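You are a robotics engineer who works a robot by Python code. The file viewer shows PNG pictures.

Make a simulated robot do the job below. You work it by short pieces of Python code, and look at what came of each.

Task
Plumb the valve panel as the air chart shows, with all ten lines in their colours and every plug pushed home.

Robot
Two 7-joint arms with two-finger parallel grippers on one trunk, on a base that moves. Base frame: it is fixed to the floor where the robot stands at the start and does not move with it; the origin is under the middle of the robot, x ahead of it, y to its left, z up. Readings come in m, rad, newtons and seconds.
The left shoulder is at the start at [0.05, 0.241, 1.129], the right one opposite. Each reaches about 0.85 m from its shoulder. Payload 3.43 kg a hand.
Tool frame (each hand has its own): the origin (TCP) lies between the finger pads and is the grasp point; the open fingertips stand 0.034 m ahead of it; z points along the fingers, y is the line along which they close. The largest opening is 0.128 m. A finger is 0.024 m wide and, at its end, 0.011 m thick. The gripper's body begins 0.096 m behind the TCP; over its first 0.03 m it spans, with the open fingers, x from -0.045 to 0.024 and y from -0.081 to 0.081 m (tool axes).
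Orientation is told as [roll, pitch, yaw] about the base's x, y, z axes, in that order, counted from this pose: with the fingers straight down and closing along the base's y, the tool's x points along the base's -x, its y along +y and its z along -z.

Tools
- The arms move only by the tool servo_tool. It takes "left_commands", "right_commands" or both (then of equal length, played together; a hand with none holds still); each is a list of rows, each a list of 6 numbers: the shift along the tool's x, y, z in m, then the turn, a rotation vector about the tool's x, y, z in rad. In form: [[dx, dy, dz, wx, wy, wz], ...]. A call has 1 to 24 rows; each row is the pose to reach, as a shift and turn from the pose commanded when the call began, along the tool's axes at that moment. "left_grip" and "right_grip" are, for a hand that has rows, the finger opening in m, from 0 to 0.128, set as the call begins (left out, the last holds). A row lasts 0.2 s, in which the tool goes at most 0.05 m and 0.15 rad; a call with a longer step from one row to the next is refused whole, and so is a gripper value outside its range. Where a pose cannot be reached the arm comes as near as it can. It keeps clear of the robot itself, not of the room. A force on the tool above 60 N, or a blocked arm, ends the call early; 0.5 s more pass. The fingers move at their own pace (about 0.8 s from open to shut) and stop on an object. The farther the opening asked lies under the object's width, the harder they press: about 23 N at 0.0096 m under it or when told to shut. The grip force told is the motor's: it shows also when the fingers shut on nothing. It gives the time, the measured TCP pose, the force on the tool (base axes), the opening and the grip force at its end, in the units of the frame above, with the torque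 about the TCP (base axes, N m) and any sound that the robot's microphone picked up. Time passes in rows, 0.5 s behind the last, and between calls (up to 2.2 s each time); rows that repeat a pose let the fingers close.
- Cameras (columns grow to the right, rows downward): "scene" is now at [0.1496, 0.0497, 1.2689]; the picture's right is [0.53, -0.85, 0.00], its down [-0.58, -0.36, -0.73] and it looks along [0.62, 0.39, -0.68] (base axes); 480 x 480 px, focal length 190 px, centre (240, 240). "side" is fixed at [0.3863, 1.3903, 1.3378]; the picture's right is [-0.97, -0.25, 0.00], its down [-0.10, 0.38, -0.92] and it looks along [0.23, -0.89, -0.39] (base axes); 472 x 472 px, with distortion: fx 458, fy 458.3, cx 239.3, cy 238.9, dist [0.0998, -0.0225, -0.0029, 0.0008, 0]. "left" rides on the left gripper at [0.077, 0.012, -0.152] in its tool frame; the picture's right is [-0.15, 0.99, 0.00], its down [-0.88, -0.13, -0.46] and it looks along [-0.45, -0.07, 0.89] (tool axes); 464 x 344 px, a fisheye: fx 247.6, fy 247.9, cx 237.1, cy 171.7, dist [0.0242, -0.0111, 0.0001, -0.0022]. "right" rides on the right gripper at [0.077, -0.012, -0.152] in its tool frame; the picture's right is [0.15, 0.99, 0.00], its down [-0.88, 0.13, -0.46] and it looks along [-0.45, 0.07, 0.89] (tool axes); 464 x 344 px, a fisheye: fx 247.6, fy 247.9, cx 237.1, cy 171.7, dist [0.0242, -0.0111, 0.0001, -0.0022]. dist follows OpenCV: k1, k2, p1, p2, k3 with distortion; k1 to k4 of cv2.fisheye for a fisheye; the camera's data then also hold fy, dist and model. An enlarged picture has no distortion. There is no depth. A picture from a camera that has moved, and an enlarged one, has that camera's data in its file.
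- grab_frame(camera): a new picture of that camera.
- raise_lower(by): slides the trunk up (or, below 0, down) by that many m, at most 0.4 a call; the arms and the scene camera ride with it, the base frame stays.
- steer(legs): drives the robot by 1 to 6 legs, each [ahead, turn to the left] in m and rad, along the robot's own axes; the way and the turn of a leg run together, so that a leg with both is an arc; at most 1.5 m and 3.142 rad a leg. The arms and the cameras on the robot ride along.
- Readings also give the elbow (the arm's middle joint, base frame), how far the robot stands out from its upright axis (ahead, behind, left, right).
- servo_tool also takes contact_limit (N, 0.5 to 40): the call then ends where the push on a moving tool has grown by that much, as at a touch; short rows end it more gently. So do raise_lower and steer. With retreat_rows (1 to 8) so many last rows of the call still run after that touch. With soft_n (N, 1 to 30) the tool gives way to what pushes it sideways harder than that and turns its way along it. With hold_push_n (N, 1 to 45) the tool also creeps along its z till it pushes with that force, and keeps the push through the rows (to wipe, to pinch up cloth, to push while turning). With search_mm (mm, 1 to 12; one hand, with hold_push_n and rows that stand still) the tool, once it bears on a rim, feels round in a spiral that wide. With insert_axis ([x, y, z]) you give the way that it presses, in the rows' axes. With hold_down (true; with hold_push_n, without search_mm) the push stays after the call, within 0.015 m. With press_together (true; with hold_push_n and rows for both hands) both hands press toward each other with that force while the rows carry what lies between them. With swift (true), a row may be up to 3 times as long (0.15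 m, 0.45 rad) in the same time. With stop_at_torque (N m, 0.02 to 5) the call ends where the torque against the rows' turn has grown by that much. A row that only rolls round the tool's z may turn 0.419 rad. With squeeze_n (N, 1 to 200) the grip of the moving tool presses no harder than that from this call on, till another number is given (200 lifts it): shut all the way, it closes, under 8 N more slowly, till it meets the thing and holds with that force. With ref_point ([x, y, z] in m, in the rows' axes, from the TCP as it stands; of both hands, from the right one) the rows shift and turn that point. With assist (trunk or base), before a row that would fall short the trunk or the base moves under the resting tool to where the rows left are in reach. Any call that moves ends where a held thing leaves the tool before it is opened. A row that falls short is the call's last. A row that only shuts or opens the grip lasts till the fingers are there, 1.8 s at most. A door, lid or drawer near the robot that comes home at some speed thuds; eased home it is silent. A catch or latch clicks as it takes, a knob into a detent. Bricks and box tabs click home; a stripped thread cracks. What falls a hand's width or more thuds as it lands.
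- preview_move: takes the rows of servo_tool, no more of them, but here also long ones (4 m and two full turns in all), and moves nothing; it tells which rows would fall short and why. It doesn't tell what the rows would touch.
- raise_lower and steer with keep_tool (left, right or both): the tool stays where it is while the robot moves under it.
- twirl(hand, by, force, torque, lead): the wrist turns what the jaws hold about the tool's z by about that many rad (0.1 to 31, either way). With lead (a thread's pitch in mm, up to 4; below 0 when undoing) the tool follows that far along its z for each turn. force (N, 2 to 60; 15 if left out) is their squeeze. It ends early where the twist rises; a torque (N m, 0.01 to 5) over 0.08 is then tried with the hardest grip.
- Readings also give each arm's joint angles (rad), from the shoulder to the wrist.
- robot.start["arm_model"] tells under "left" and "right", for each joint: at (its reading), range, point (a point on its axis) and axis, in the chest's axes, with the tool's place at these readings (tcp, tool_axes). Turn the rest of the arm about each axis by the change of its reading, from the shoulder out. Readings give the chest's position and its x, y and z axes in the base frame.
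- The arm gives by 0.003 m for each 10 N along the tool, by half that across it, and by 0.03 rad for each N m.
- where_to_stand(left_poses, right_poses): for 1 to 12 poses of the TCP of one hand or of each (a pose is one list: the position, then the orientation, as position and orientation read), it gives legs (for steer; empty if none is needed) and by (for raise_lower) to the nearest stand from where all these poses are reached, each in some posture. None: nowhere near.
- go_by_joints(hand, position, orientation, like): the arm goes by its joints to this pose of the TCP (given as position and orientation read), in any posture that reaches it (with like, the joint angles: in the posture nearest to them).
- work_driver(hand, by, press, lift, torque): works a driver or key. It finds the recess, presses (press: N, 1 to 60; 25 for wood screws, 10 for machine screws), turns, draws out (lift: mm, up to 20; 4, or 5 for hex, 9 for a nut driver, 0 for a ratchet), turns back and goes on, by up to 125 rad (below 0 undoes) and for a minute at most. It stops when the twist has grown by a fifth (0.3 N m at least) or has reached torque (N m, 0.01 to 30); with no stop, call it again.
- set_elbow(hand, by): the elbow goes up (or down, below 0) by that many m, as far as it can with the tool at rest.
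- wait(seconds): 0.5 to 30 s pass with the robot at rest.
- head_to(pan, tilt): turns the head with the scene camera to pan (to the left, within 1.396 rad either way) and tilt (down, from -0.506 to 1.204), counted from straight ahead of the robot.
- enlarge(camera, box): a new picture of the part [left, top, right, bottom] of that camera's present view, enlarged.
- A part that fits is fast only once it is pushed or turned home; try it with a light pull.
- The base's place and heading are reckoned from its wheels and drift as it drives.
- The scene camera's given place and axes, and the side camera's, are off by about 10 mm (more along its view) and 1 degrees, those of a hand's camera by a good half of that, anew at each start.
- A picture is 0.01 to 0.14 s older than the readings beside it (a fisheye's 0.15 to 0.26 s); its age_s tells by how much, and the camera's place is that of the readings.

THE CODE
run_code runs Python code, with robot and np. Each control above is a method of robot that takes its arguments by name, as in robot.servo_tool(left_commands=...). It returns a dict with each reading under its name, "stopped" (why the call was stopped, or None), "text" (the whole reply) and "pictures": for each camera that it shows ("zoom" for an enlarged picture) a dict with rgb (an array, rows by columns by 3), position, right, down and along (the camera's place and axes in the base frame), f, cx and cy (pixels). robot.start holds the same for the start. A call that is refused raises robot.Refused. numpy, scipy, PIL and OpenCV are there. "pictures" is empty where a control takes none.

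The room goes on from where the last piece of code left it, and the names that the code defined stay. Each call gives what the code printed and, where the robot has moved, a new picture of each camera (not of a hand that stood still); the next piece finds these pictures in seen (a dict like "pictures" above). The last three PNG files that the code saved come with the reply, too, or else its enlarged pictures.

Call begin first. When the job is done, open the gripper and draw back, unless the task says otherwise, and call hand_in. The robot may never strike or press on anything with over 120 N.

Request:
begin()

```text
The code runs in /workdir/runs/start0.
time_s: 0.0
left_position: [0.3176, 0.4063, 1.1814]
left_orientation: [0.0, -0.004, 0.001]
left_wrist_force: [0.9, -0.5, -0.2]
left_ft_torque: [0.03, -0.01, 0.04]
left_gripper_width: 0.1279
left_grip_force: 0.1
left_joint angles: [0.143, 2.239, 0.293, 1.733, 2.328, -1.829, 0.321]
left_elbow: [0.0398, 0.4815, 1.3297]
right_position: [0.3032, 0.0225, 1.2144]
right_orientation: [0.0, 0.0, 0.0]
right_wrist_force: [0.2, 0.0, -0.7]
right_ft_torque: [0.04, 0.01, -0.01]
right_gripper_width: 0.1278
right_grip_force: 0.0
right_joint angles: [2.178, 0.07, -1.182, 1.428, -0.967, 2.011, -1.522]
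right_elbow: [0.3028, -0.244, 1.3132]
trunk travel left (down, up): [-0.3, 0.101]
robot x, y, heading: [0.0016, 0.0012, 0.004]
stands out: [0.368, 0.28, 0.552, 0.309]
chest position: [-0.0002, -0.0011, 1.1293]
chest axes: [[1.0, 0.0, 0.0], [0.0, 1.0, 0.0], [0.0, 0.0, 1.0]]
head pan, tilt: [0.559, 0.752]
at 0 s; pictures: scene, right, left, side
```

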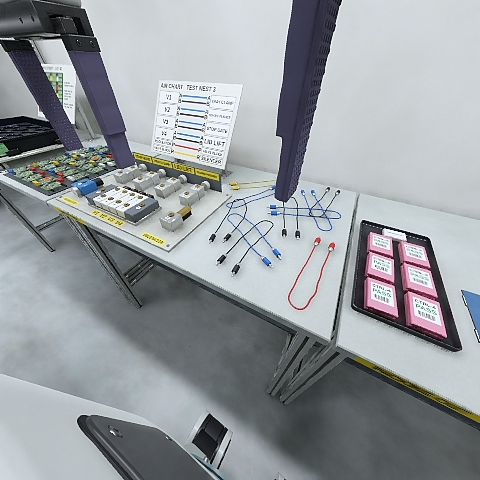

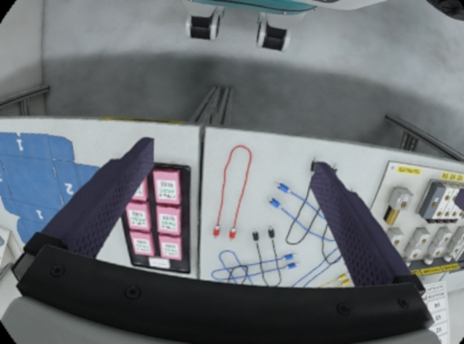

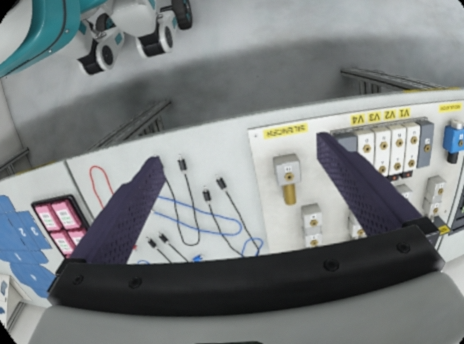

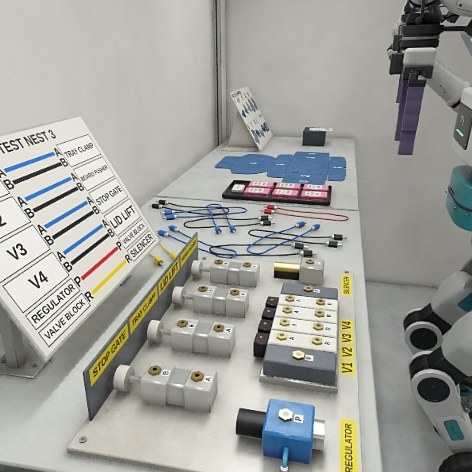

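```python
from PIL import Image
import time
print(robot.start.keys())
for k,v in robot.start['pictures'].items(): print(k,{a:b for a,b in v.items() if a!='rgb'})
print(robot.start['arm_model'])
def save(rgb,name,s=1):
    im=Image.fromarray(np.asarray(rgb).astype('uint8'))
    if s!=1: im=im.resize((int(im.width*s),int(im.height*s)),Image.LANCZOS)
    im.save(name)
r=robot.enlarge(camera='scene',box=[145,72,245,172]); z=r['pictures']['zoom']; print(z['rgb'].shape); save(z['rgb'],'a.png')
r=robot.enlarge(camera='scene',box=[50,120,240,260]); z=r['pictures']['zoom']; save(z['rgb'],'b.png')
r=robot.enlarge(camera='scene',box=[195,160,355,320]); z=r['pictures']['zoom']; save(z['rgb'],'c.png')
print(r['text'])
```

```text
dict_keys(['stopped', 'text', 'time_s', 'left_position', 'left_orientation', 'left_wrist_force', 'left_ft_torque', 'left_gripper_width', 'left_grip_force', 'left_joint angles', 'left_elbow', 'right_position', 'right_orientation', 'right_wrist_force', 'right_ft_torque', 'right_gripper_width', 'right_grip_force', 'right_joint angles', 'right_elbow', 'trunk travel left (down, up)', 'robot x, y, heading', 'stands out', 'chest position', 'chest axes', 'head pan, tilt', 'pictures', 'arm_model'])
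scene {'position': array([0.1496, 0.0497, 1.2689]), 'right': array([ 0.5294, -0.8484,  0.    ]), 'down': array([-0.5793, -0.3615, -0.7305]), 'along': array([ 0.6198,  0.3867, -0.6829]), 'f': 190.3, 'cx': 240.0, 'cy': 240.0, 'age_s': 0.133}
right {'position': array([0.2267, 0.0114, 1.3666]), 'right': array([-1.472e-01,  9.891e-01, -1.000e-04]), 'down': array([0.8804, 0.1311, 0.4558]), 'along': array([ 0.4508,  0.067 , -0.8901]), 'f': 247.6, 'cx': 237.1, 'cy': 171.7, 'fy': 247.9, 'dist': array([ 0.0242, -0.0111,  0.0001, -0.0022]), 'model': 'fisheye', 'age_s': 0.199}
left {'position': array([0.2401, 0.4172, 1.3324]), 'right': array([ 1.441e-01,  9.895e-01, -2.000e-04]), 'down': array([ 0.881 , -0.1283,  0.4556]), 'along': array([ 0.4508, -0.0658, -0.8902]), 'f': 247.6, 'cx': 237.1, 'cy': 171.7, 'fy': 247.9, 'dist': array([ 0.0242, -0.0111,  0.0001, -0.0022]), 'model': 'fisheye', 'age_s': 0.249}
side {'position': array([0.3863, 1.3903, 1.3378]), 'right': array([-0.9672, -0.2541,  0.    ]), 'down': array([-0.0993,  0.378 , -0.9205]), 'along': array([ 0.2339, -0.8903, -0.3908]), 'f': 458.0, 'cx': 239.3, 'cy': 238.9, 'fy': 458.3, 'dist': array([ 0.0998, -0.0225, -0.0029,  0.0008,  0.    ]), 'model': 'radial', 'age_s': 0.122}
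{'left': {'at': [0.14312, 2.23943, 0.29287, 1.73311, 2.32775, -1.82963, 0.32062], 'range': [[-1.15192, 2.96706], [-0.40143, 2.56563], [-2.56563, 2.56563], [0.03491, 2.51327], [-2.86234, 2.86234], [-2.00713, 2.00713], [-3.00197, 3.00197]], 'point': [[0.05, 0.1767, 0.0], [0.05, 0.2411, 0.0], [0.0418, 0.3141, 0.0571], [0.0409, 0.4808, 0.1974], [0.1302, 0.4666, 0.2354], [0.3174, 0.4047, 0.2878], [0.3174, 0.4047, 0.2328]], 'axis': [[0.0, -1.0, 0.0], [0.9898, 0.0, 0.1426], [0.0884, -0.7847, -0.6136], [0.3929, 0.5935, -0.7024], [-0.9176, 0.3034, -0.2569], [-0.3139, -0.9495, -0.0003], [-0.001, 0.0, 1.0]], 'slides': [False, False, False, False, False, False, False], 'tcp': [0.3176, 0.4047, 0.0518], 'tool_axes': [[-1.0, -0.0014, -0.001], [-0.0014, 1.0, 0.0], [0.001, 0.0, -1.0]]}, 'right': {'at': [2.17887, 0.06981, -1.18246, 1.4275, -0.96621, 2.00992, -1.52175], 'range': [[-1.15192, 2.96706], [-0.40143, 2.56563], [-2.56563, 2.56563], [0.03491, 2.51327], [-2.86234, 2.86234], [-2.00713, 2.00713], [-3.00197, 3.00197]], 'point': [[0.05, -0.1768, 0.0], [0.05, -0.2412, 0.0], [0.1261, -0.2476, 0.053], [0.3006, -0.2443, 0.1836], [0.313, -0.1616, 0.2347], [0.3039, 0.0228, 0.3216], [0.3039, 0.0228, 0.2666]], 'axis': [[0.0, -1.0, 0.0], [0.5712, 0.0, -0.8208], [0.8188, -0.0698, 0.5698], [-0.5504, -0.3777, 0.7446], [-0.0446, 0.9038, 0.4256], [-0.9988, -0.0493, 0.0001], [-0.0001, 0.0004, -1.0]], 'slides': [False, False, False, False, False, False, False], 'tcp': [0.3038, 0.0229, 0.0856], 'tool_axes': [[-1.0, -0.0003, 0.0001], [-0.0003, 1.0, 0.0004], [-0.0001, 0.0004, -1.0]]}}
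(480, 480, 3)
3.00 times; it has an f, cx and cy of its own
at 0 s; pictures: a.png, b.png, c.png
```

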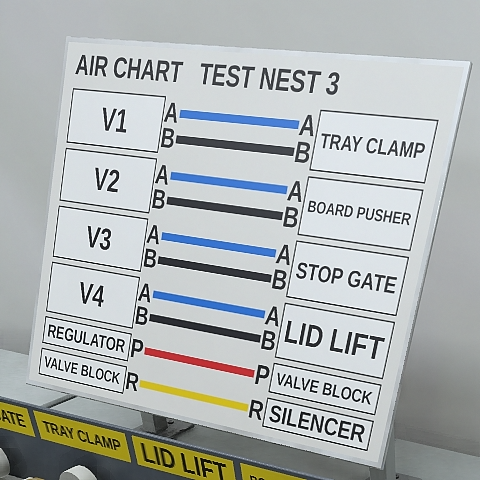

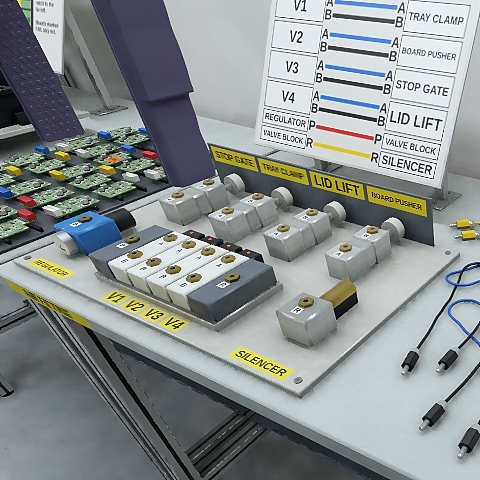

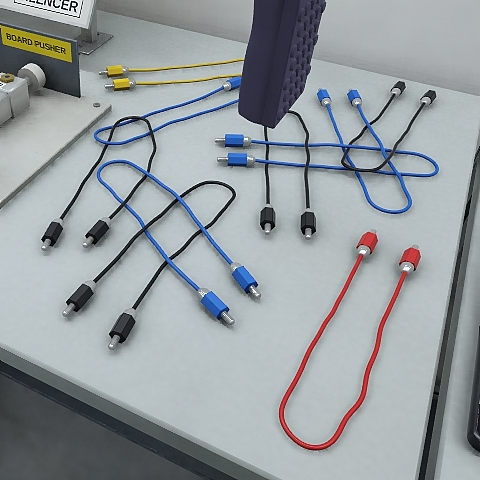

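```python
r=robot.enlarge(camera='side',box=[90,240,360,472]); z=r['pictures']['zoom']; save(z['rgb'],'a.png',1.5); print({a:b for a,b in z.items() if a!='rgb'}, z['rgb'].shape)
r=robot.enlarge(camera='side',box=[140,170,360,290]); z=r['pictures']['zoom']; save(z['rgb'],'b.png',2)
r=robot.enlarge(camera='left',box=[240,90,464,270]); z=r['pictures']['zoom']; save(z['rgb'],'c.png',2);print({a:b for a,b in z.items() if a!='rgb'}, z['rgb'].shape)
print(r['text'])
```

```text
{'position': array([0.3863, 1.3903, 1.3378]), 'right': array([-0.9672, -0.2541,  0.    ]), 'down': array([-0.0993,  0.378 , -0.9205]), 'along': array([ 0.2339, -0.8903, -0.3908]), 'f': 807.3, 'cx': 260.6, 'cy': 59.4, 'age_s': 0.122} (472, 472, 3)
{'position': array([0.2401, 0.4172, 1.3324]), 'right': array([ 1.441e-01,  9.895e-01, -2.000e-04]), 'down': array([ 0.881 , -0.1283,  0.4556]), 'along': array([ 0.4508, -0.0658, -0.8902]), 'f': 336.5, 'cx': -4.3, 'cy': 212.4, 'age_s': 0.249} (464, 464, 3)
1.36 times; it has an f, cx and cy of its own
at 0 s; pictures: a.png, b.png, c.png
```

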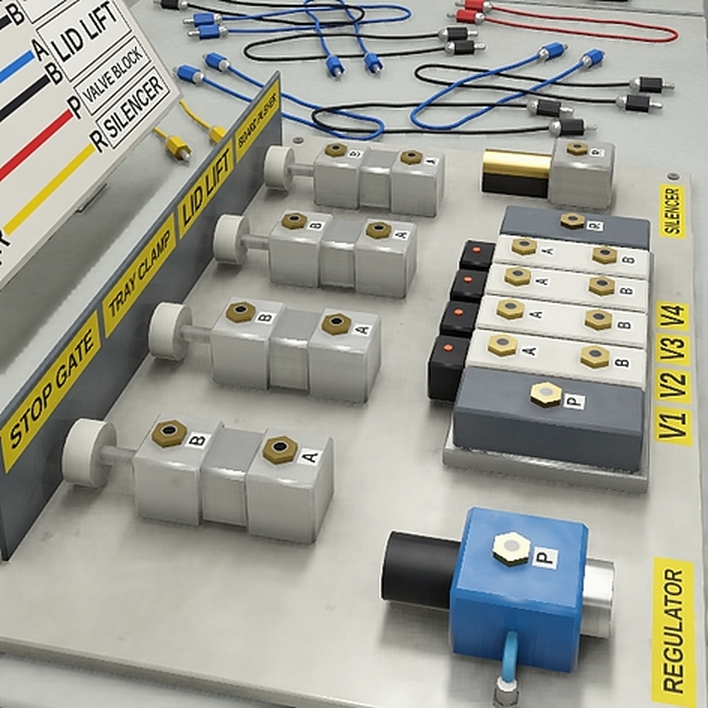

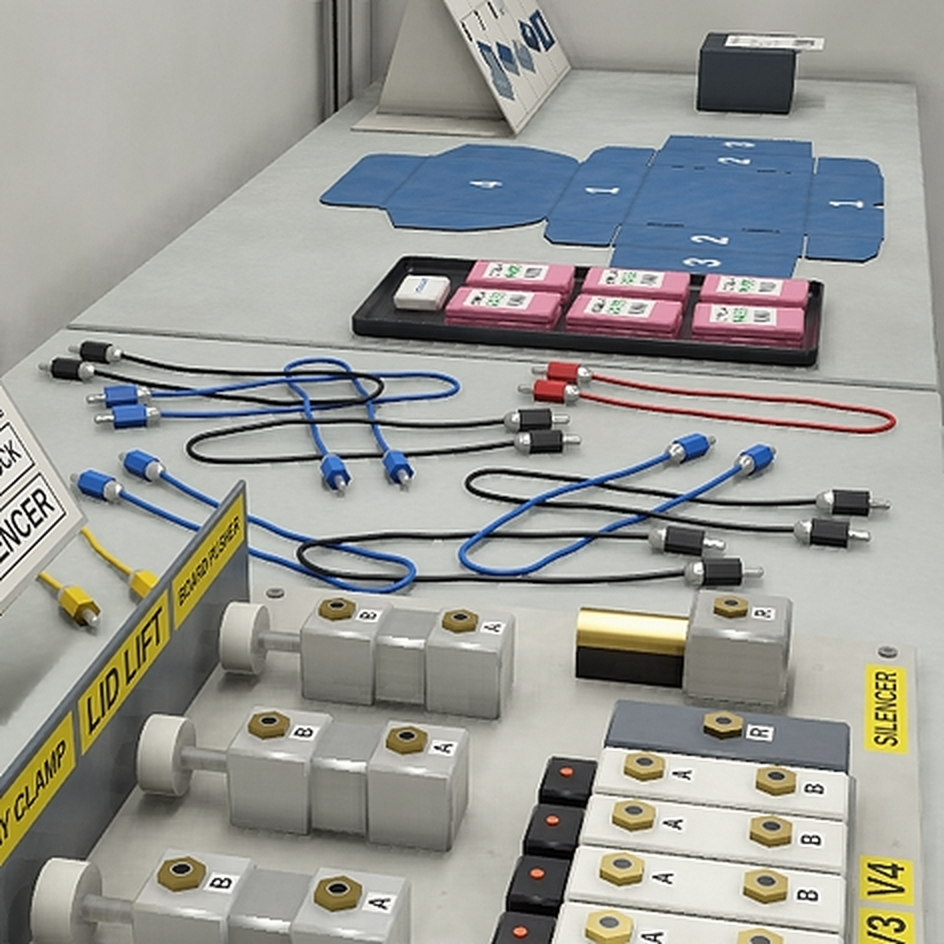

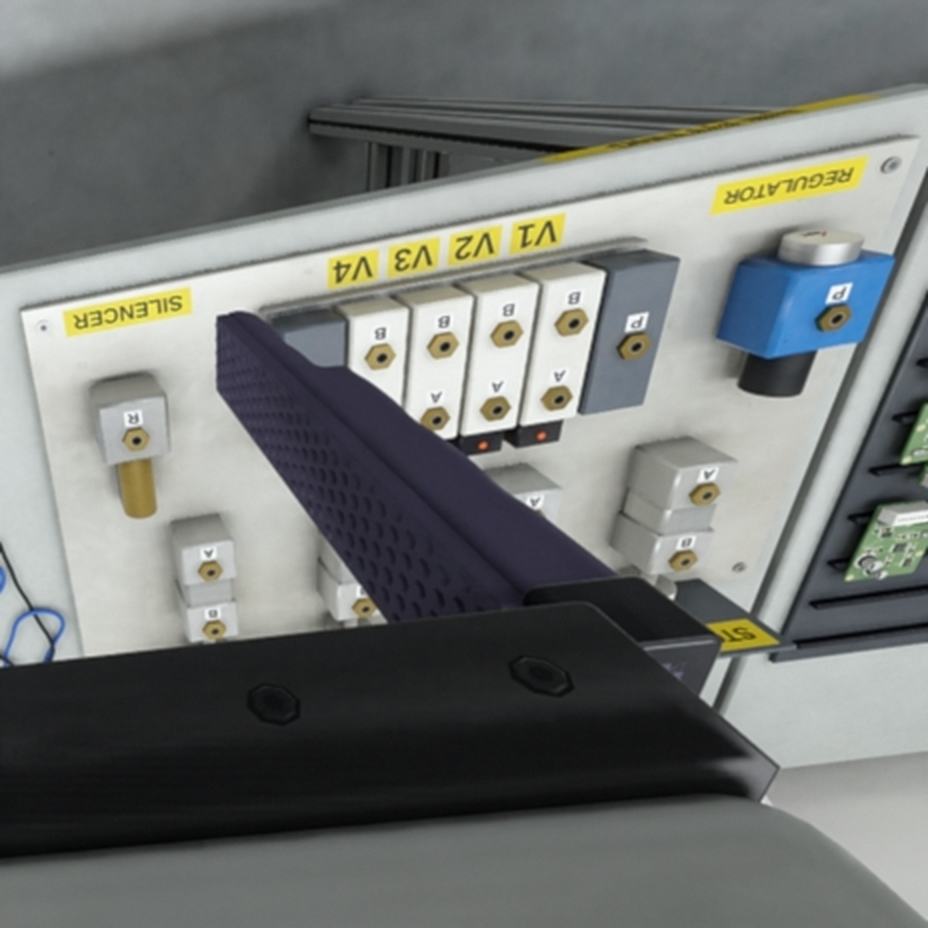

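```python
import cv2
from scipy.spatial.transform import Rotation as Rot
np.set_printoptions(precision=4,suppress=True,linewidth=160)
def camR(c): return np.array([c['right'],c['down'],c['along']]).T
def ray(c,u,v):
    fx=c['f']; fy=c.get('fy',fx); m=c.get('model')
    K=np.array([[fx,0,c['cx']],[0,fy,c['cy']],[0,0,1.]])
    p=np.array([[[u,v]]],float)
    if m=='fisheye': x,y=cv2.fisheye.undistortPoints(p,K,np.array(c['dist']))[0,0]
    elif m=='radial': x,y=cv2.undistortPoints(p,K,np.array(c['dist']))[0,0]
    else: x,y=(u-c['cx'])/fx,(v-c['cy'])/fy
    d=camR(c)@np.array([x,y,1.]); return np.array(c['position']),d/np.linalg.norm(d)
def proj(c,P):
    P=np.atleast_2d(P); q=(P-c['position'])@camR(c)
    fx=c['f']; fy=c.get('fy',fx); m=c.get('model')
    K=np.array([[fx,0,c['cx']],[0,fy,c['cy']],[0,0,1.]])
    if m=='fisheye': return cv2.fisheye.projectPoints(q[None],np.zeros(3),np.zeros(3),K,np.array(c['dist']))[0].reshape(-1,2)
    if m=='radial': return cv2.projectPoints(q,np.zeros(3),np.zeros(3),K,np.array(c['dist']))[0].reshape(-1,2)
    return np.c_[fx*q[:,0]/q[:,2]+c['cx'],fy*q[:,1]/q[:,2]+c['cy']]
def tri(rs):
    A=np.zeros((3,3));b=np.zeros(3)
    for o,d in rs:
        M=np.eye(3)-np.outer(d,d);A+=M;b+=M@o
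    p=np.linalg.solve(A,b)
    return p,[float(np.linalg.norm(np.cross(p-o,d))) for o,d in rs]
def onz(c,u,v,z):
    o,d=ray(c,u,v); return o+d*(z-o[2])/d[2]
zs=robot.enlarge(camera='side',box=[90,240,360,472])['pictures']['zoom']
zl=robot.enlarge(camera='left',box=[240,90,464,270])['pictures']['zoom']
zc=robot.enlarge(camera='scene',box=[50,120,240,260])['pictures']['zoom']
pts={'regP':((511,547),(834,318),(85,219)),'P':((546,394),(633,346),(131,239)),'V1B':((596,356),(571,322),(134,255)),'V1A':((503,345),(556,397),(171,237)),'silR':((577,149),(135,439),(306,301)),'stopA':((280,448),(704,494),(178,195)),'BPA':((411,156),(209,570),(345,247)),'screw':((674,176),(42,327),(298,380))}
for k,(a,b,c) in pts.items():
    print(k,tri([ray(zs,a[0]/1.5,a[1]/1.5),ray(zl,b[0]/2,b[1]/2),ray(zc,*c)]))
```

```text
regP (array([0.4407, 0.9465, 0.9163]), [0.0037328848488926876, 0.016730602634755325, 0.018956796135647894])
P (array([0.4421, 0.8235, 0.9156]), [0.003951476131573195, 0.016846350182689113, 0.018143126541735877])
V1B (array([0.419 , 0.7786, 0.9146]), [0.0037900310666269415, 0.01643840941799731, 0.017519951201993927])
V1A (array([0.475 , 0.7814, 0.915 ]), [0.0039300762810771436, 0.015225822117619936, 0.015348129487237091])
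silR (array([0.4659, 0.4934, 0.914 ]), [0.005415695811005953, 0.013749164746512312, 0.01121385100940243])
stopA (array([0.5712, 0.9069, 0.9166]), [0.0033750247042546354, 0.016117682621773138, 0.016616685867225398])
BPA (array([0.5906, 0.5449, 0.9158]), [0.004822966749464296, 0.013039810022842825, 0.011236362857039096])
screw (array([0.3881, 0.4381, 0.871 ]), [0.004340046927560449, 0.014589802000439732, 0.01217246872121665])
at 0 s; pictures: 008_zoom.png, 009_zoom.png, 010_zoom.png
```

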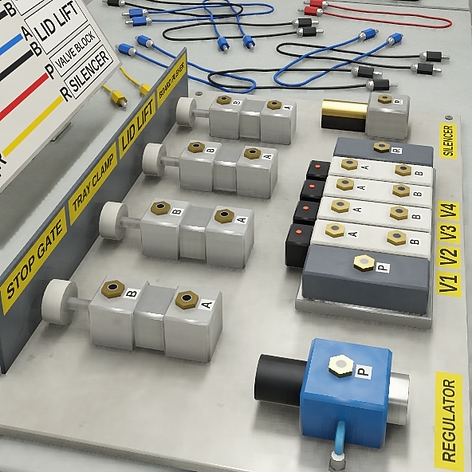

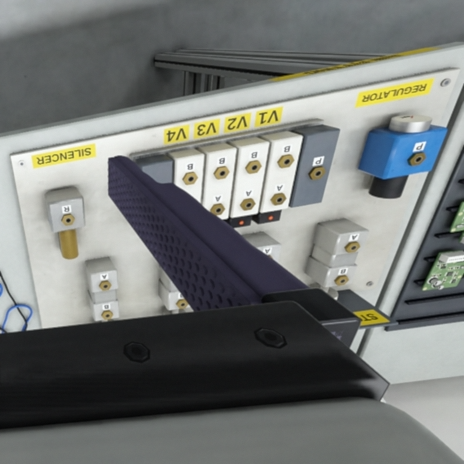

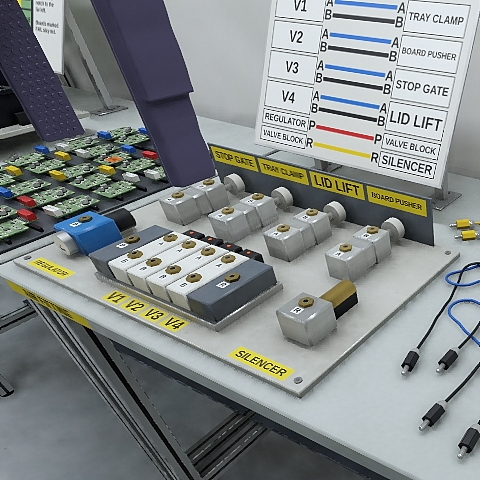

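```python
def ortho(c,x0,x1,y0,y1,z,res=0.001,grid=0.05):
    # image: up = +x, left = +y
    xs=np.arange(x1,x0,-res); ys=np.arange(y1,y0,-res)
    X,Y=np.meshgrid(xs,ys,indexing='ij')
    P=np.c_[X.ravel(),Y.ravel(),np.full(X.size,z)]
    uv=proj(c,P).reshape(X.shape+(2,)).astype('float32')
    im=cv2.remap(np.ascontiguousarray(c['rgb']).astype('uint8'),uv[...,0]-0.0,uv[...,1]-0.0,cv2.INTER_CUBIC)
    if grid:
        for x in np.arange(np.ceil(x0/grid)*grid,x1,grid):
            r_=int(round((x1-x)/res)); cv2.line(im,(0,r_),(8,r_),(255,0,255),1); cv2.putText(im,'%.2f'%x,(10,r_+4),0,0.4,(255,0,255),1)
            for y in np.arange(np.ceil(y0/grid)*grid,y1,grid):
                cv2.circle(im,(int(round((y1-y)/res)),r_),1,(255,0,255),-1)
        for y in np.arange(np.ceil(y0/grid)*grid,y1,grid):
            c_=int(round((y1-y)/res)); cv2.line(im,(c_,0),(c_,8),(255,0,255),1); cv2.putText(im,'%.2f'%y,(c_-14,20),0,0.4,(255,0,255),1)
    return im
z=robot.enlarge(camera='scene',box=[190,150,365,325])['pictures']['zoom']
save(ortho(z,0.33,0.95,-0.08,0.55,0.872,0.0007),'a.png')
z=robot.enlarge(camera='right',box=[190,110,370,290])['pictures']['zoom']
save(ortho(z,0.33,0.95,-0.08,0.55,0.872,0.0007),'b.png')
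save(z['rgb'],'c.png',2)
```

```text
at 0 s; pictures: a.png, b.png, c.png
```

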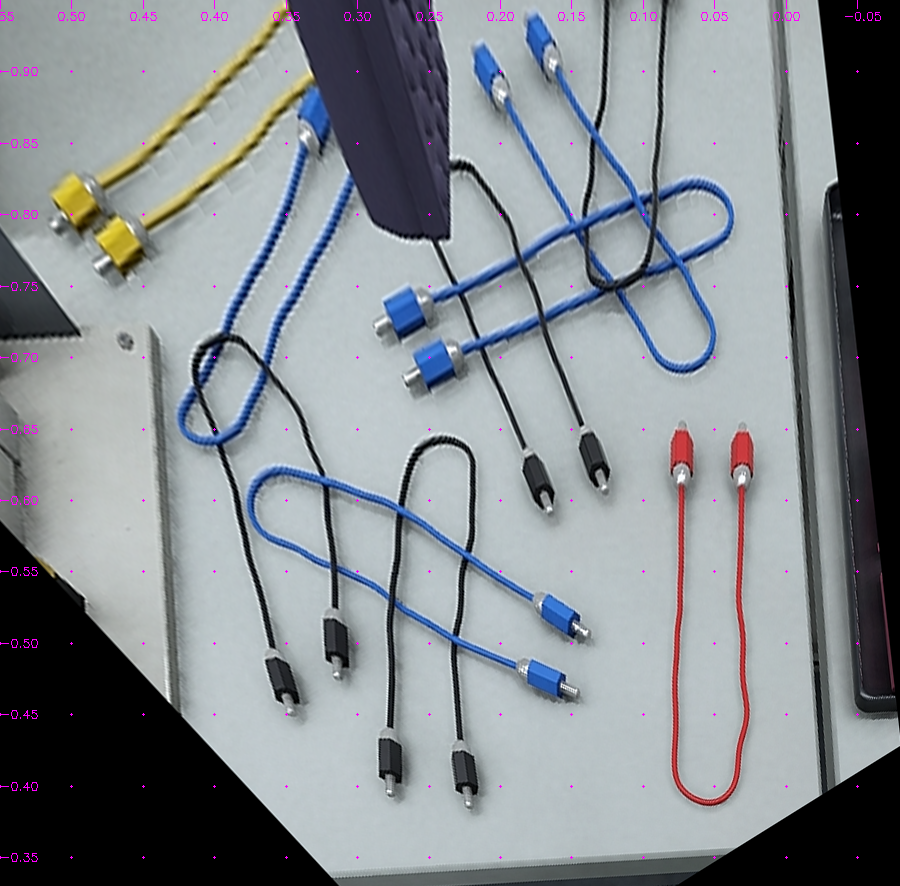

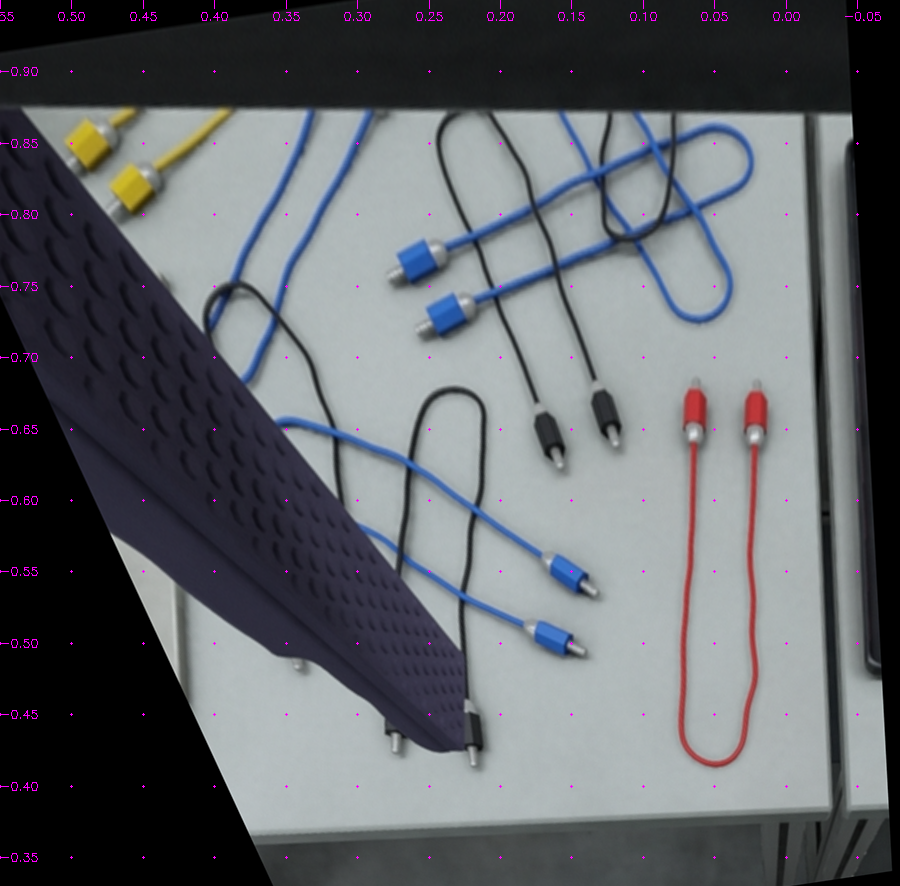

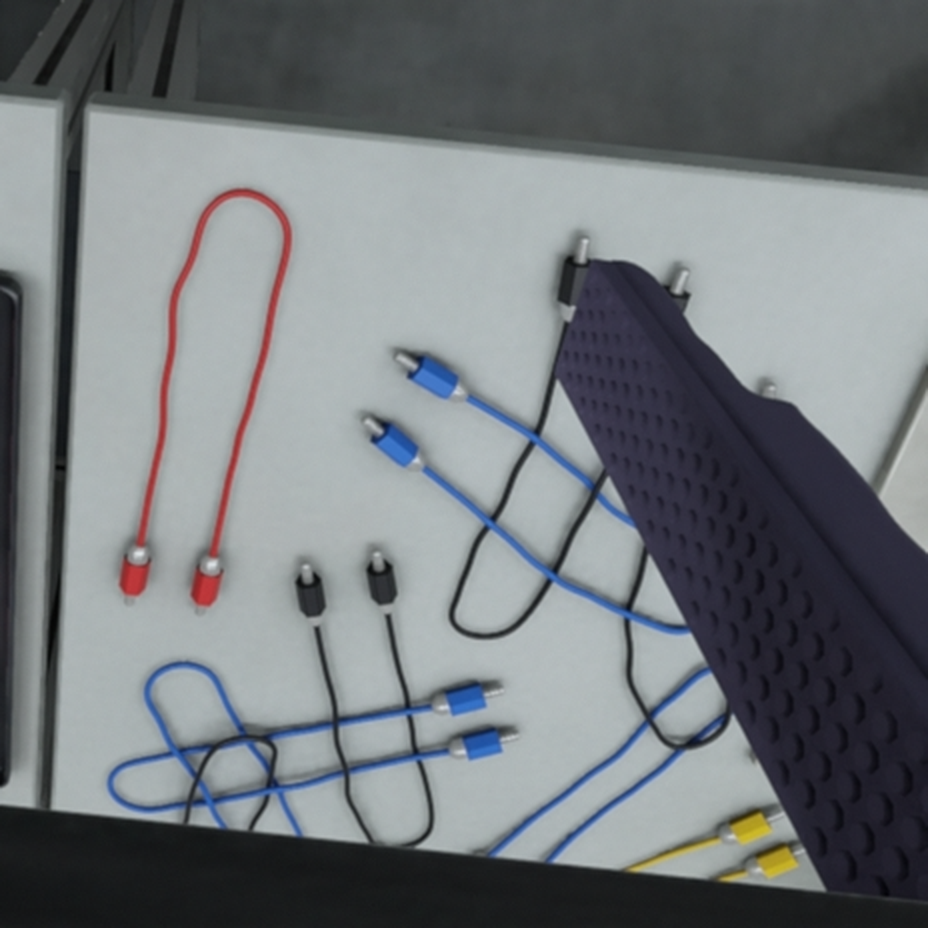

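```python
ims=[]
for pan,tilt in [(1.39,0.6),(1.39,1.2),(0,1.2),(-1.39,0.6),(0.6,0.3),(0.0,0.6)]:
    r=robot.head_to(pan=pan,tilt=tilt)
    ims.append(robot.grab_frame(camera='scene')['pictures']['scene']['rgb'])
save(np.vstack([np.hstack(ims[:3]),np.hstack(ims[3:])]),'a.png')
print(r['text'])
```

```text
time_s: 11.2
left_position: [0.3176, 0.4063, 1.1814]
left_orientation: [0.0, -0.004, 0.001]
left_wrist_force: [0.7, -0.2, 0.2]
left_ft_torque: [-0.03, 0.0, -0.01]
left_gripper_width: 0.1279
left_grip_force: 0.0
left_joint angles: [0.143, 2.239, 0.293, 1.733, 2.328, -1.829, 0.321]
left_elbow: [0.0398, 0.4815, 1.3297]
right_position: [0.3033, 0.0225, 1.2144]
right_orientation: [0.0, 0.0, 0.0]
right_wrist_force: [-0.1, 0.2, -0.1]
right_ft_torque: [-0.01, -0.03, -0.02]
right_gripper_width: 0.1278
right_grip_force: 0.0
right_joint angles: [2.178, 0.07, -1.183, 1.428, -0.967, 2.011, -1.522]
right_elbow: [0.3028, -0.244, 1.3132]
trunk travel left (down, up): [-0.3, 0.101]
robot x, y, heading: [0.0016, 0.0012, 0.004]
stands out: [0.368, 0.28, 0.552, 0.309]
chest position: [-0.0002, -0.0011, 1.1293]
chest axes: [[1.0, 0.0, 0.0], [0.0, 1.0, 0.0], [0.0, 0.0, 1.0]]
head pan, tilt: [0.03, 0.585]
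at 11 s; pictures: scene, side, a.png
```

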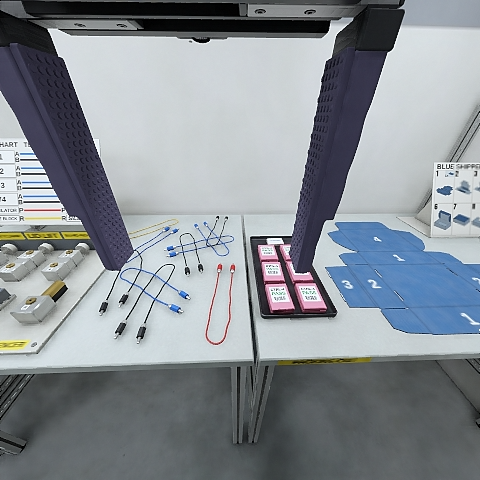

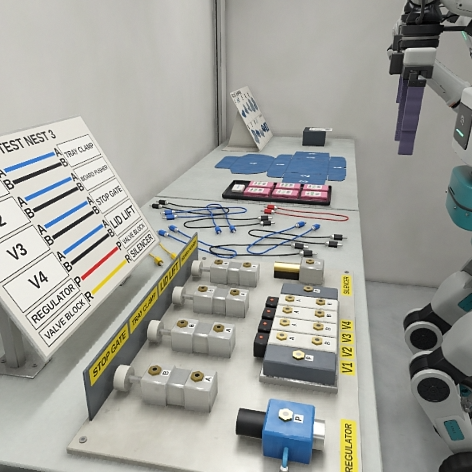

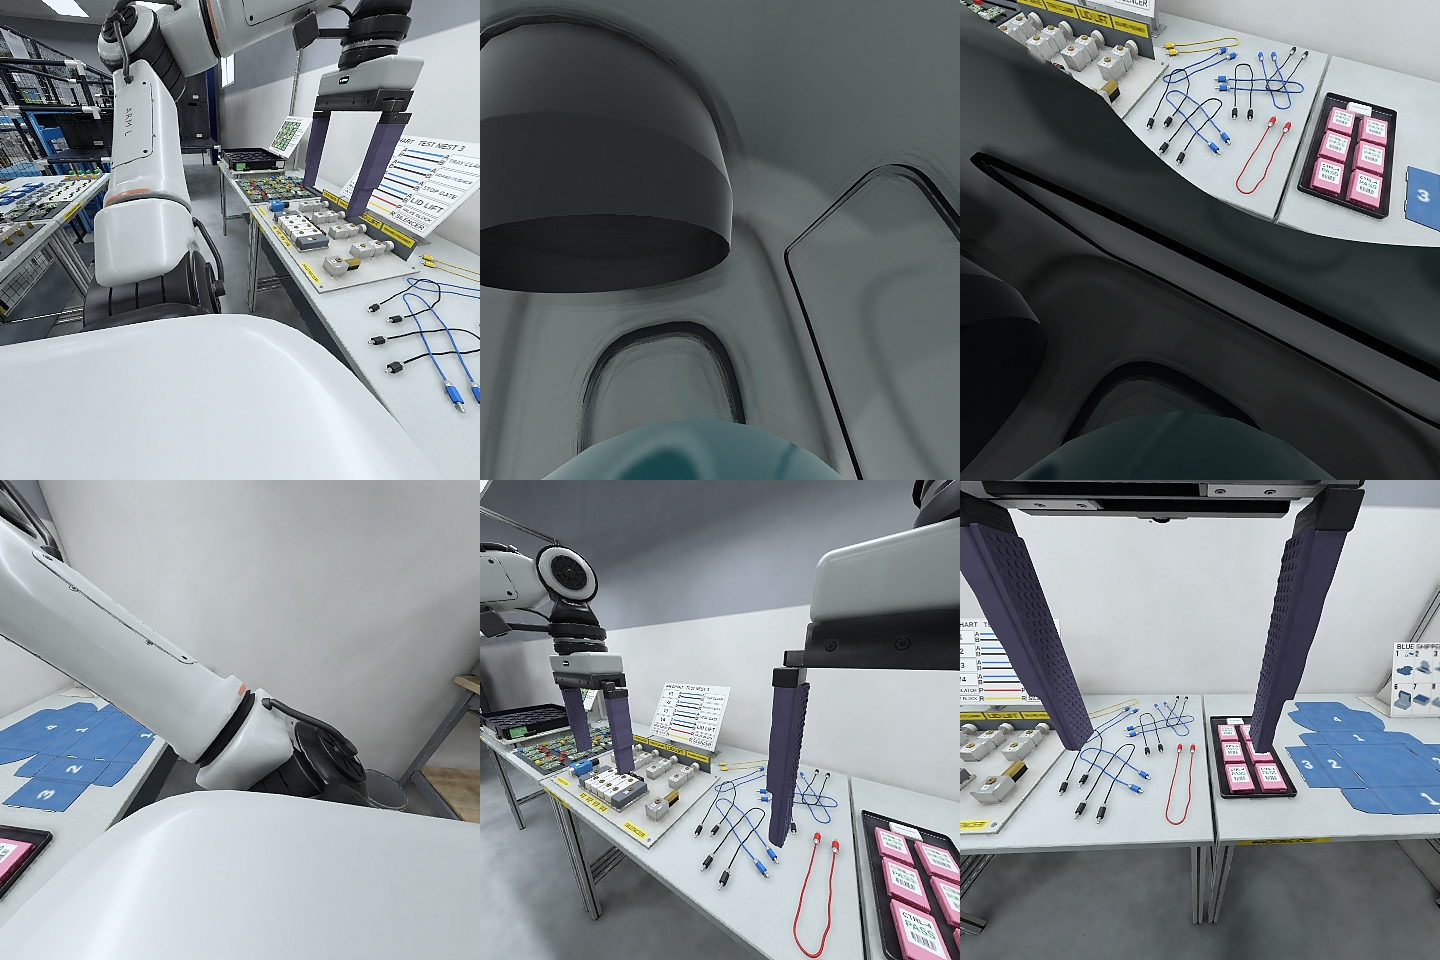

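```python
r=robot.head_to(pan=1.39,tilt=0.55)
c=robot.grab_frame(camera='scene')['pictures']['scene']; save(c['rgb'],'a.png',2); c1=c
print({a:b for a,b in c.items() if a!='rgb'})
r=robot.head_to(pan=0.6,tilt=0.7)
c=robot.grab_frame(camera='scene')['pictures']['scene']; save(c['rgb'],'b.png',2); c2=c
R0=np.diag([-1.,1,-1])
def R_of(rpy): return Rot.from_euler('xyz',rpy).as_matrix()@R0
def rpy_of(R): return Rot.from_matrix(R@R0).as_euler('xyz')
AM=robot.start['arm_model']
def _rot(a,t):
    K=np.array([[0,-a[2],a[1]],[a[2],0,-a[0]],[-a[1],a[0],0]]); return np.eye(3)+np.sin(t)*K+(1-np.cos(t))*K@K
MD={}
for h in AM:
    m=AM[h]; ax=np.array(m['axis']); ax/=np.linalg.norm(ax,axis=1)[:,None]
    Rt=np.array(m['tool_axes']).T; U,_,V=np.linalg.svd(Rt)
    MD[h]=dict(q0=np.array(m['at']),ax=ax,pt=np.array(m['point']),tcp=np.array(m['tcp']),R=U@V,lo=np.array(m['range'])[:,0],hi=np.array(m['range'])[:,1])
def fk(h,q,full=False):
    m=MD[h]; R=np.eye(3); t=np.zeros(3); A=[];Pn=[]
    for i in range(7):
        A.append(R@m['ax'][i]); Pn.append(R@m['pt'][i]+t)
        Ri=_rot(m['ax'][i],q[i]-m['q0'][i]); t=t+R@(m['pt'][i]-Ri@m['pt'][i]); R=R@Ri
    p=R@m['tcp']+t; Rr=R@m['R']
    if full: return p,Rr,np.array(A),np.array(Pn)
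    return p,Rr
for h in MD:
    print(h,fk(h,np.zeros(7),True))
```

```text
{'position': array([0.0884, 0.101 , 1.2887]), 'right': array([ 0.9837, -0.1798,  0.    ]), 'down': array([-0.0942, -0.5152, -0.8519]), 'along': array([ 0.1532,  0.838 , -0.5237]), 'f': 190.3, 'cx': 240.0, 'cy': 240.0, 'age_s': 0.127}
left (array([ 0.0498,  0.2411, -0.846 ]), array([[-1.    ,  0.    , -0.0001],
       [ 0.    ,  1.    , -0.    ],
       [ 0.0001, -0.    , -1.    ]]), array([[ 0.    , -1.    ,  0.    ],
       [ 1.    ,  0.    , -0.    ],
       [ 0.    ,  0.    ,  1.    ],
       [ 0.    , -1.    ,  0.    ],
       [ 0.0001,  0.    ,  1.    ],
       [-0.0001, -1.    ,  0.0001],
       [ 0.0001,  0.    ,  1.    ]]), array([[ 0.05  ,  0.1767,  0.    ],
       [ 0.05  ,  0.2411,  0.    ],
       [ 0.05  ,  0.2411, -0.093 ],
       [ 0.07  ,  0.2411, -0.31  ],
       [ 0.0499,  0.2411, -0.406 ],
       [ 0.0499,  0.2411, -0.61  ],
       [ 0.0498,  0.2411, -0.665 ]]))
right (array([ 0.0498, -0.2411, -0.846 ]), array([[-1.    , -0.0001, -0.0001],
       [-0.0001,  1.    , -0.0001],
       [ 0.0001, -0.0001, -1.    ]]), array([[ 0.    , -1.    ,  0.    ],
       [-1.    ,  0.    ,  0.0001],
       [-0.0001, -0.    , -1.    ],
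       [ 0.    , -1.    ,  0.0001],
       [-0.0002, -0.0002, -1.    ],
       [ 0.    , -1.    ,  0.0001],
       [-0.0001, -0.0001, -1.    ]]), array([[ 0.05  , -0.1768,  0.    ],
       [ 0.05  , -0.2412,  0.    ],
       [ 0.05  , -0.2411, -0.093 ],
       [ 0.07  , -0.2411, -0.31  ],
       [ 0.05  , -0.2411, -0.406 ],
       [ 0.0499, -0.2411, -0.61  ],
       [ 0.0499, -0.2411, -0.665 ]]))
at 15 s; pictures: scene, side, a.png, b.png
```

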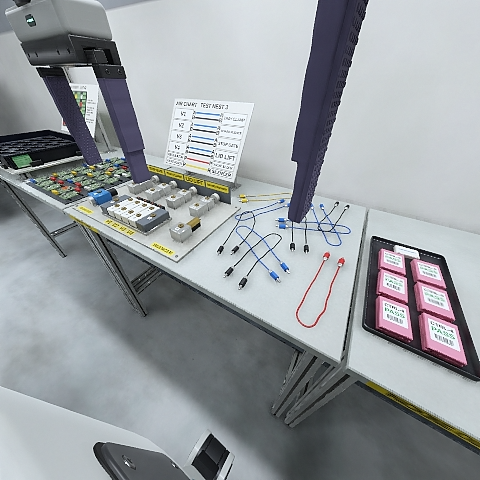

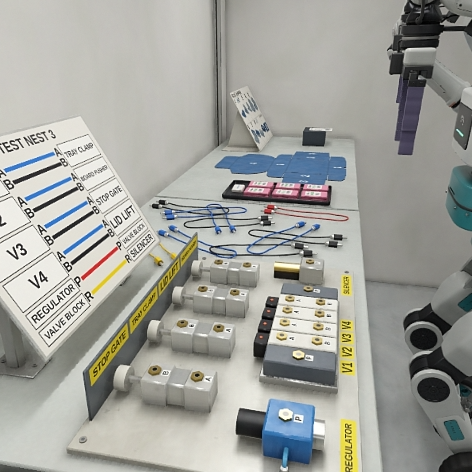

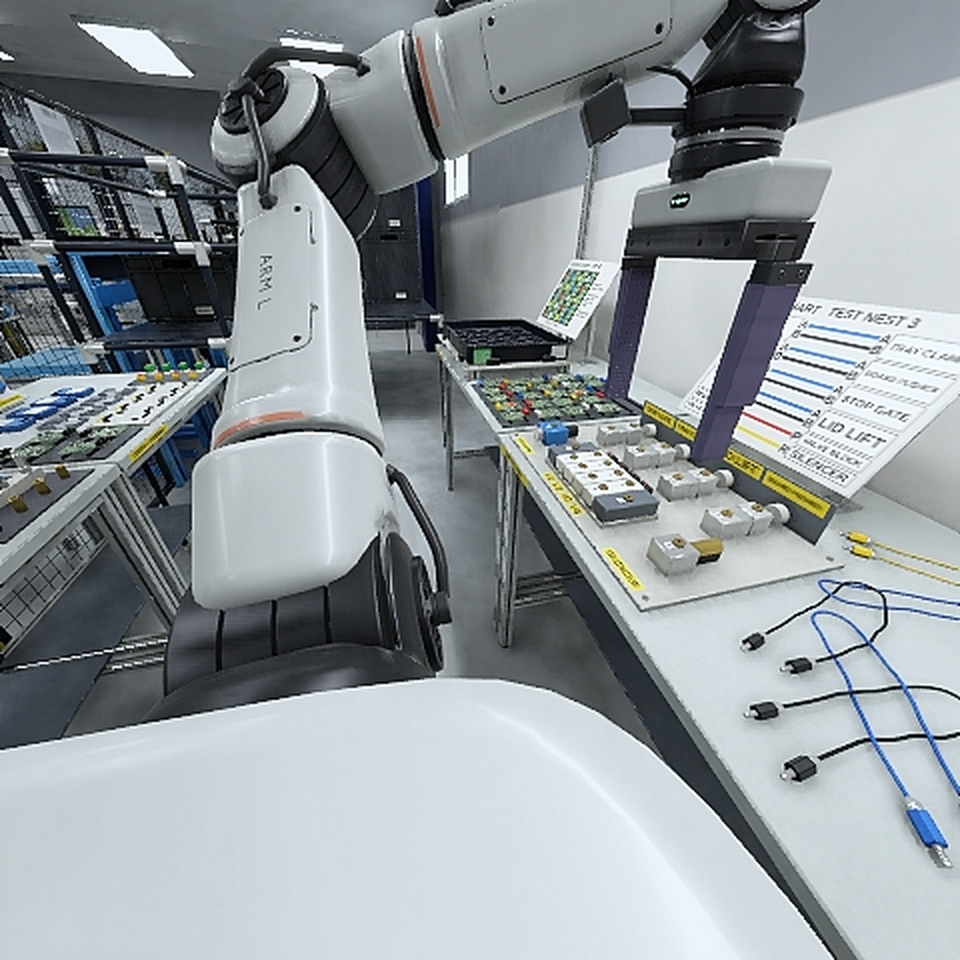

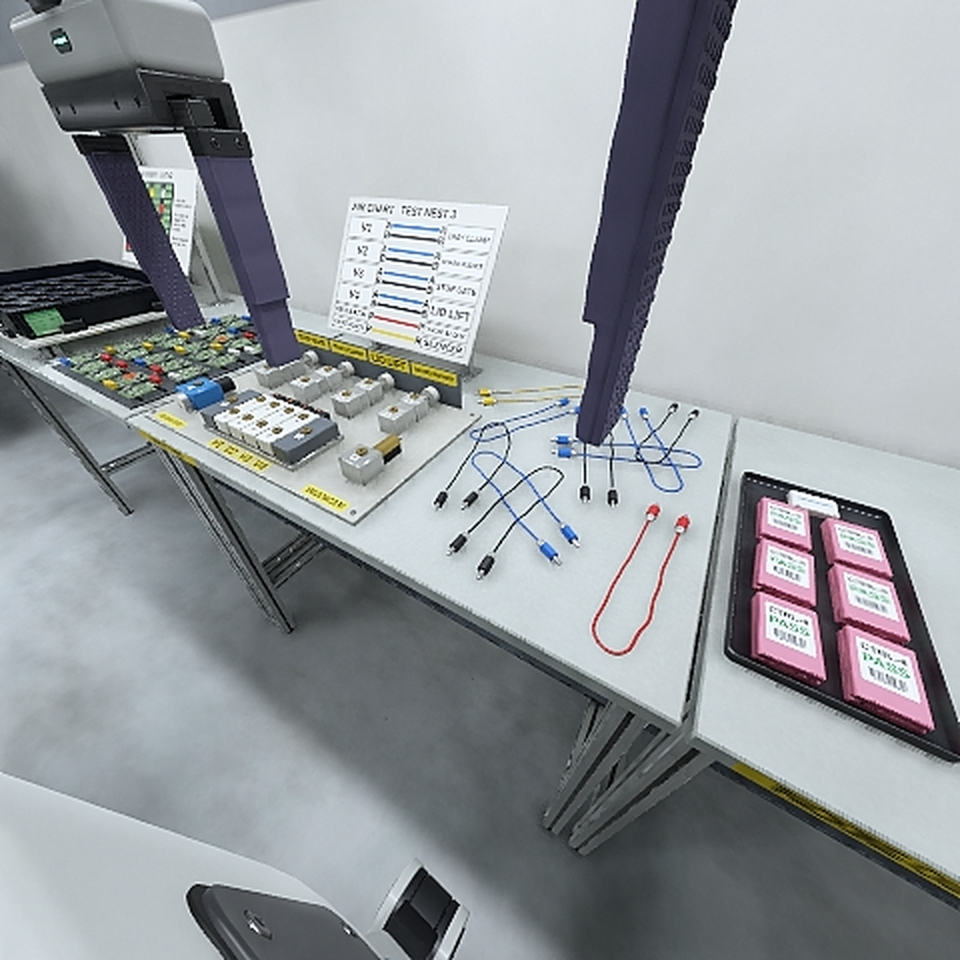

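```python
for p in [(225,370),(125,465),(0,565)]: print('rear bench edge',onz(c1,p[0]/2,p[1]/2,0.865))
for p in [(505,645),(450,488)]: print('leg',onz(c1,p[0]/2,p[1]/2,0.0))
for p in [(290,632),(548,830),(580,853)]: print('leg',onz(c2,p[0]/2,p[1]/2,0.0))
for p in [(128,421),(682,728),(735,418),(480,364)]: print('table',onz(c2,p[0]/2,p[1]/2,0.865))
for p in [(673,410),(695,414),(645,412),(565,404),(485,393)]: print('plug',onz(c2,p[0]/2,p[1]/2,0.872))
print(robot.where_to_stand(left_poses=[[0.63,0.9,0.97,0,-0.7,0],[0.42,0.66,0.97,0,-0.7,0]],right_poses=[[0.63,0.54,0.97,0,-0.7,0],[0.65,0.05,0.9,0,-0.7,0],[0.97,0.1,0.9,0,-0.9,0]]))
```

```text
rear bench edge [-0.6425  1.7919  0.865 ]
rear bench edge [-0.5691  0.988   0.865 ]
rear bench edge [-0.5694  0.6646  0.865 ]
leg [0.3438 0.9709 0.    ]
leg [0.2637 2.1029 0.    ]
leg [0.3335 0.9944 0.    ]
leg [0.3815 0.009  0.    ]
leg [ 0.388  -0.0729  0.    ]
table [0.2976 1.032  0.865 ]
table [ 0.3597 -0.0316  0.865 ]
table [1.0156 0.0081 0.865 ]
table [0.9415 0.5988 0.865 ]
plug [0.9631 0.121  0.872 ]
plug [0.9717 0.0794 0.872 ]
plug [0.9213 0.1671 0.872 ]
plug [0.8581 0.3192 0.872 ]
plug [0.8025 0.4897 0.872 ]
{'stopped': None, 'text': 'legs: [[0.0, 1.25], [0.4743, 0.0], [0.0, -0.726]]\nby: -0.1', 'legs': [[0.0, 1.25], [0.4743, 0.0], [0.0, -0.726]], 'by': -0.1, 'pictures': {}}
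at 15 s; pictures: scene, side
```

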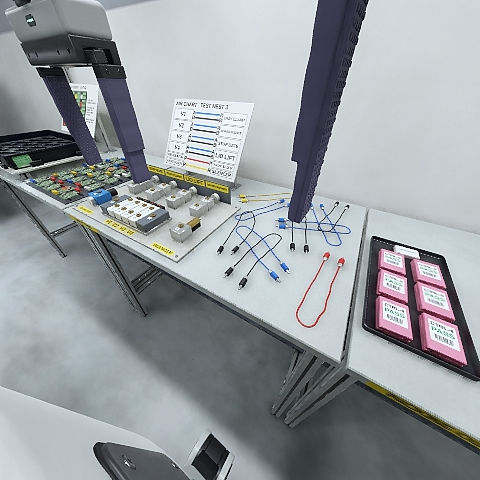

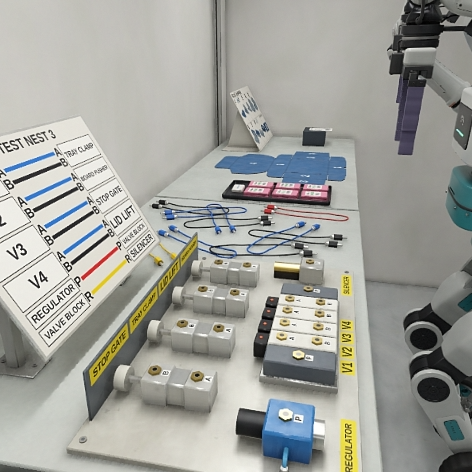

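```python
r=robot.steer(legs=[[-0.08,0],[0,-1.575],[-0.53,0],[0,1.59],[0.12,0]])
print(r['text'])
r=robot.head_to(pan=0.0,tilt=0.75)
```

```text
time_s: 27.1
left_position: [0.3028, 0.9667, 1.1806]
left_orientation: [0.0, -0.001, 0.07]
left_wrist_force: [0.3, 0.1, 0.1]
left_ft_torque: [-0.03, 0.01, -0.02]
left_gripper_width: 0.1279
left_grip_force: 0.0
left_joint angles: [0.143, 2.239, 0.293, 1.735, 2.328, -1.829, 0.321]
left_elbow: [0.0179, 1.0233, 1.3277]
right_position: [0.3142, 0.5858, 1.2138]
right_orientation: [0.0, 0.0, 0.07]
right_wrist_force: [1.0, 0.7, -1.7]
right_ft_torque: [0.02, 0.02, 0.03]
right_gripper_width: 0.1278
right_grip_force: 0.1
right_joint angles: [2.178, 0.068, -1.182, 1.428, -0.967, 2.011, -1.522]
right_elbow: [0.3279, 0.3165, 1.312]
trunk travel left (down, up): [-0.3, 0.101]
robot x, y, heading: [0.0126, 0.5427, 0.073]
stands out: [0.369, 0.28, 0.552, 0.308]
chest position: [0.0123, 0.5408, 1.1288]
chest axes: [[0.9976, 0.0698, -0.0004], [-0.0698, 0.9976, 0.0], [0.0004, 0.0, 1.0]]
head pan, tilt: [0.602, 0.698]
at 28 s; pictures: scene, right, left, side
```

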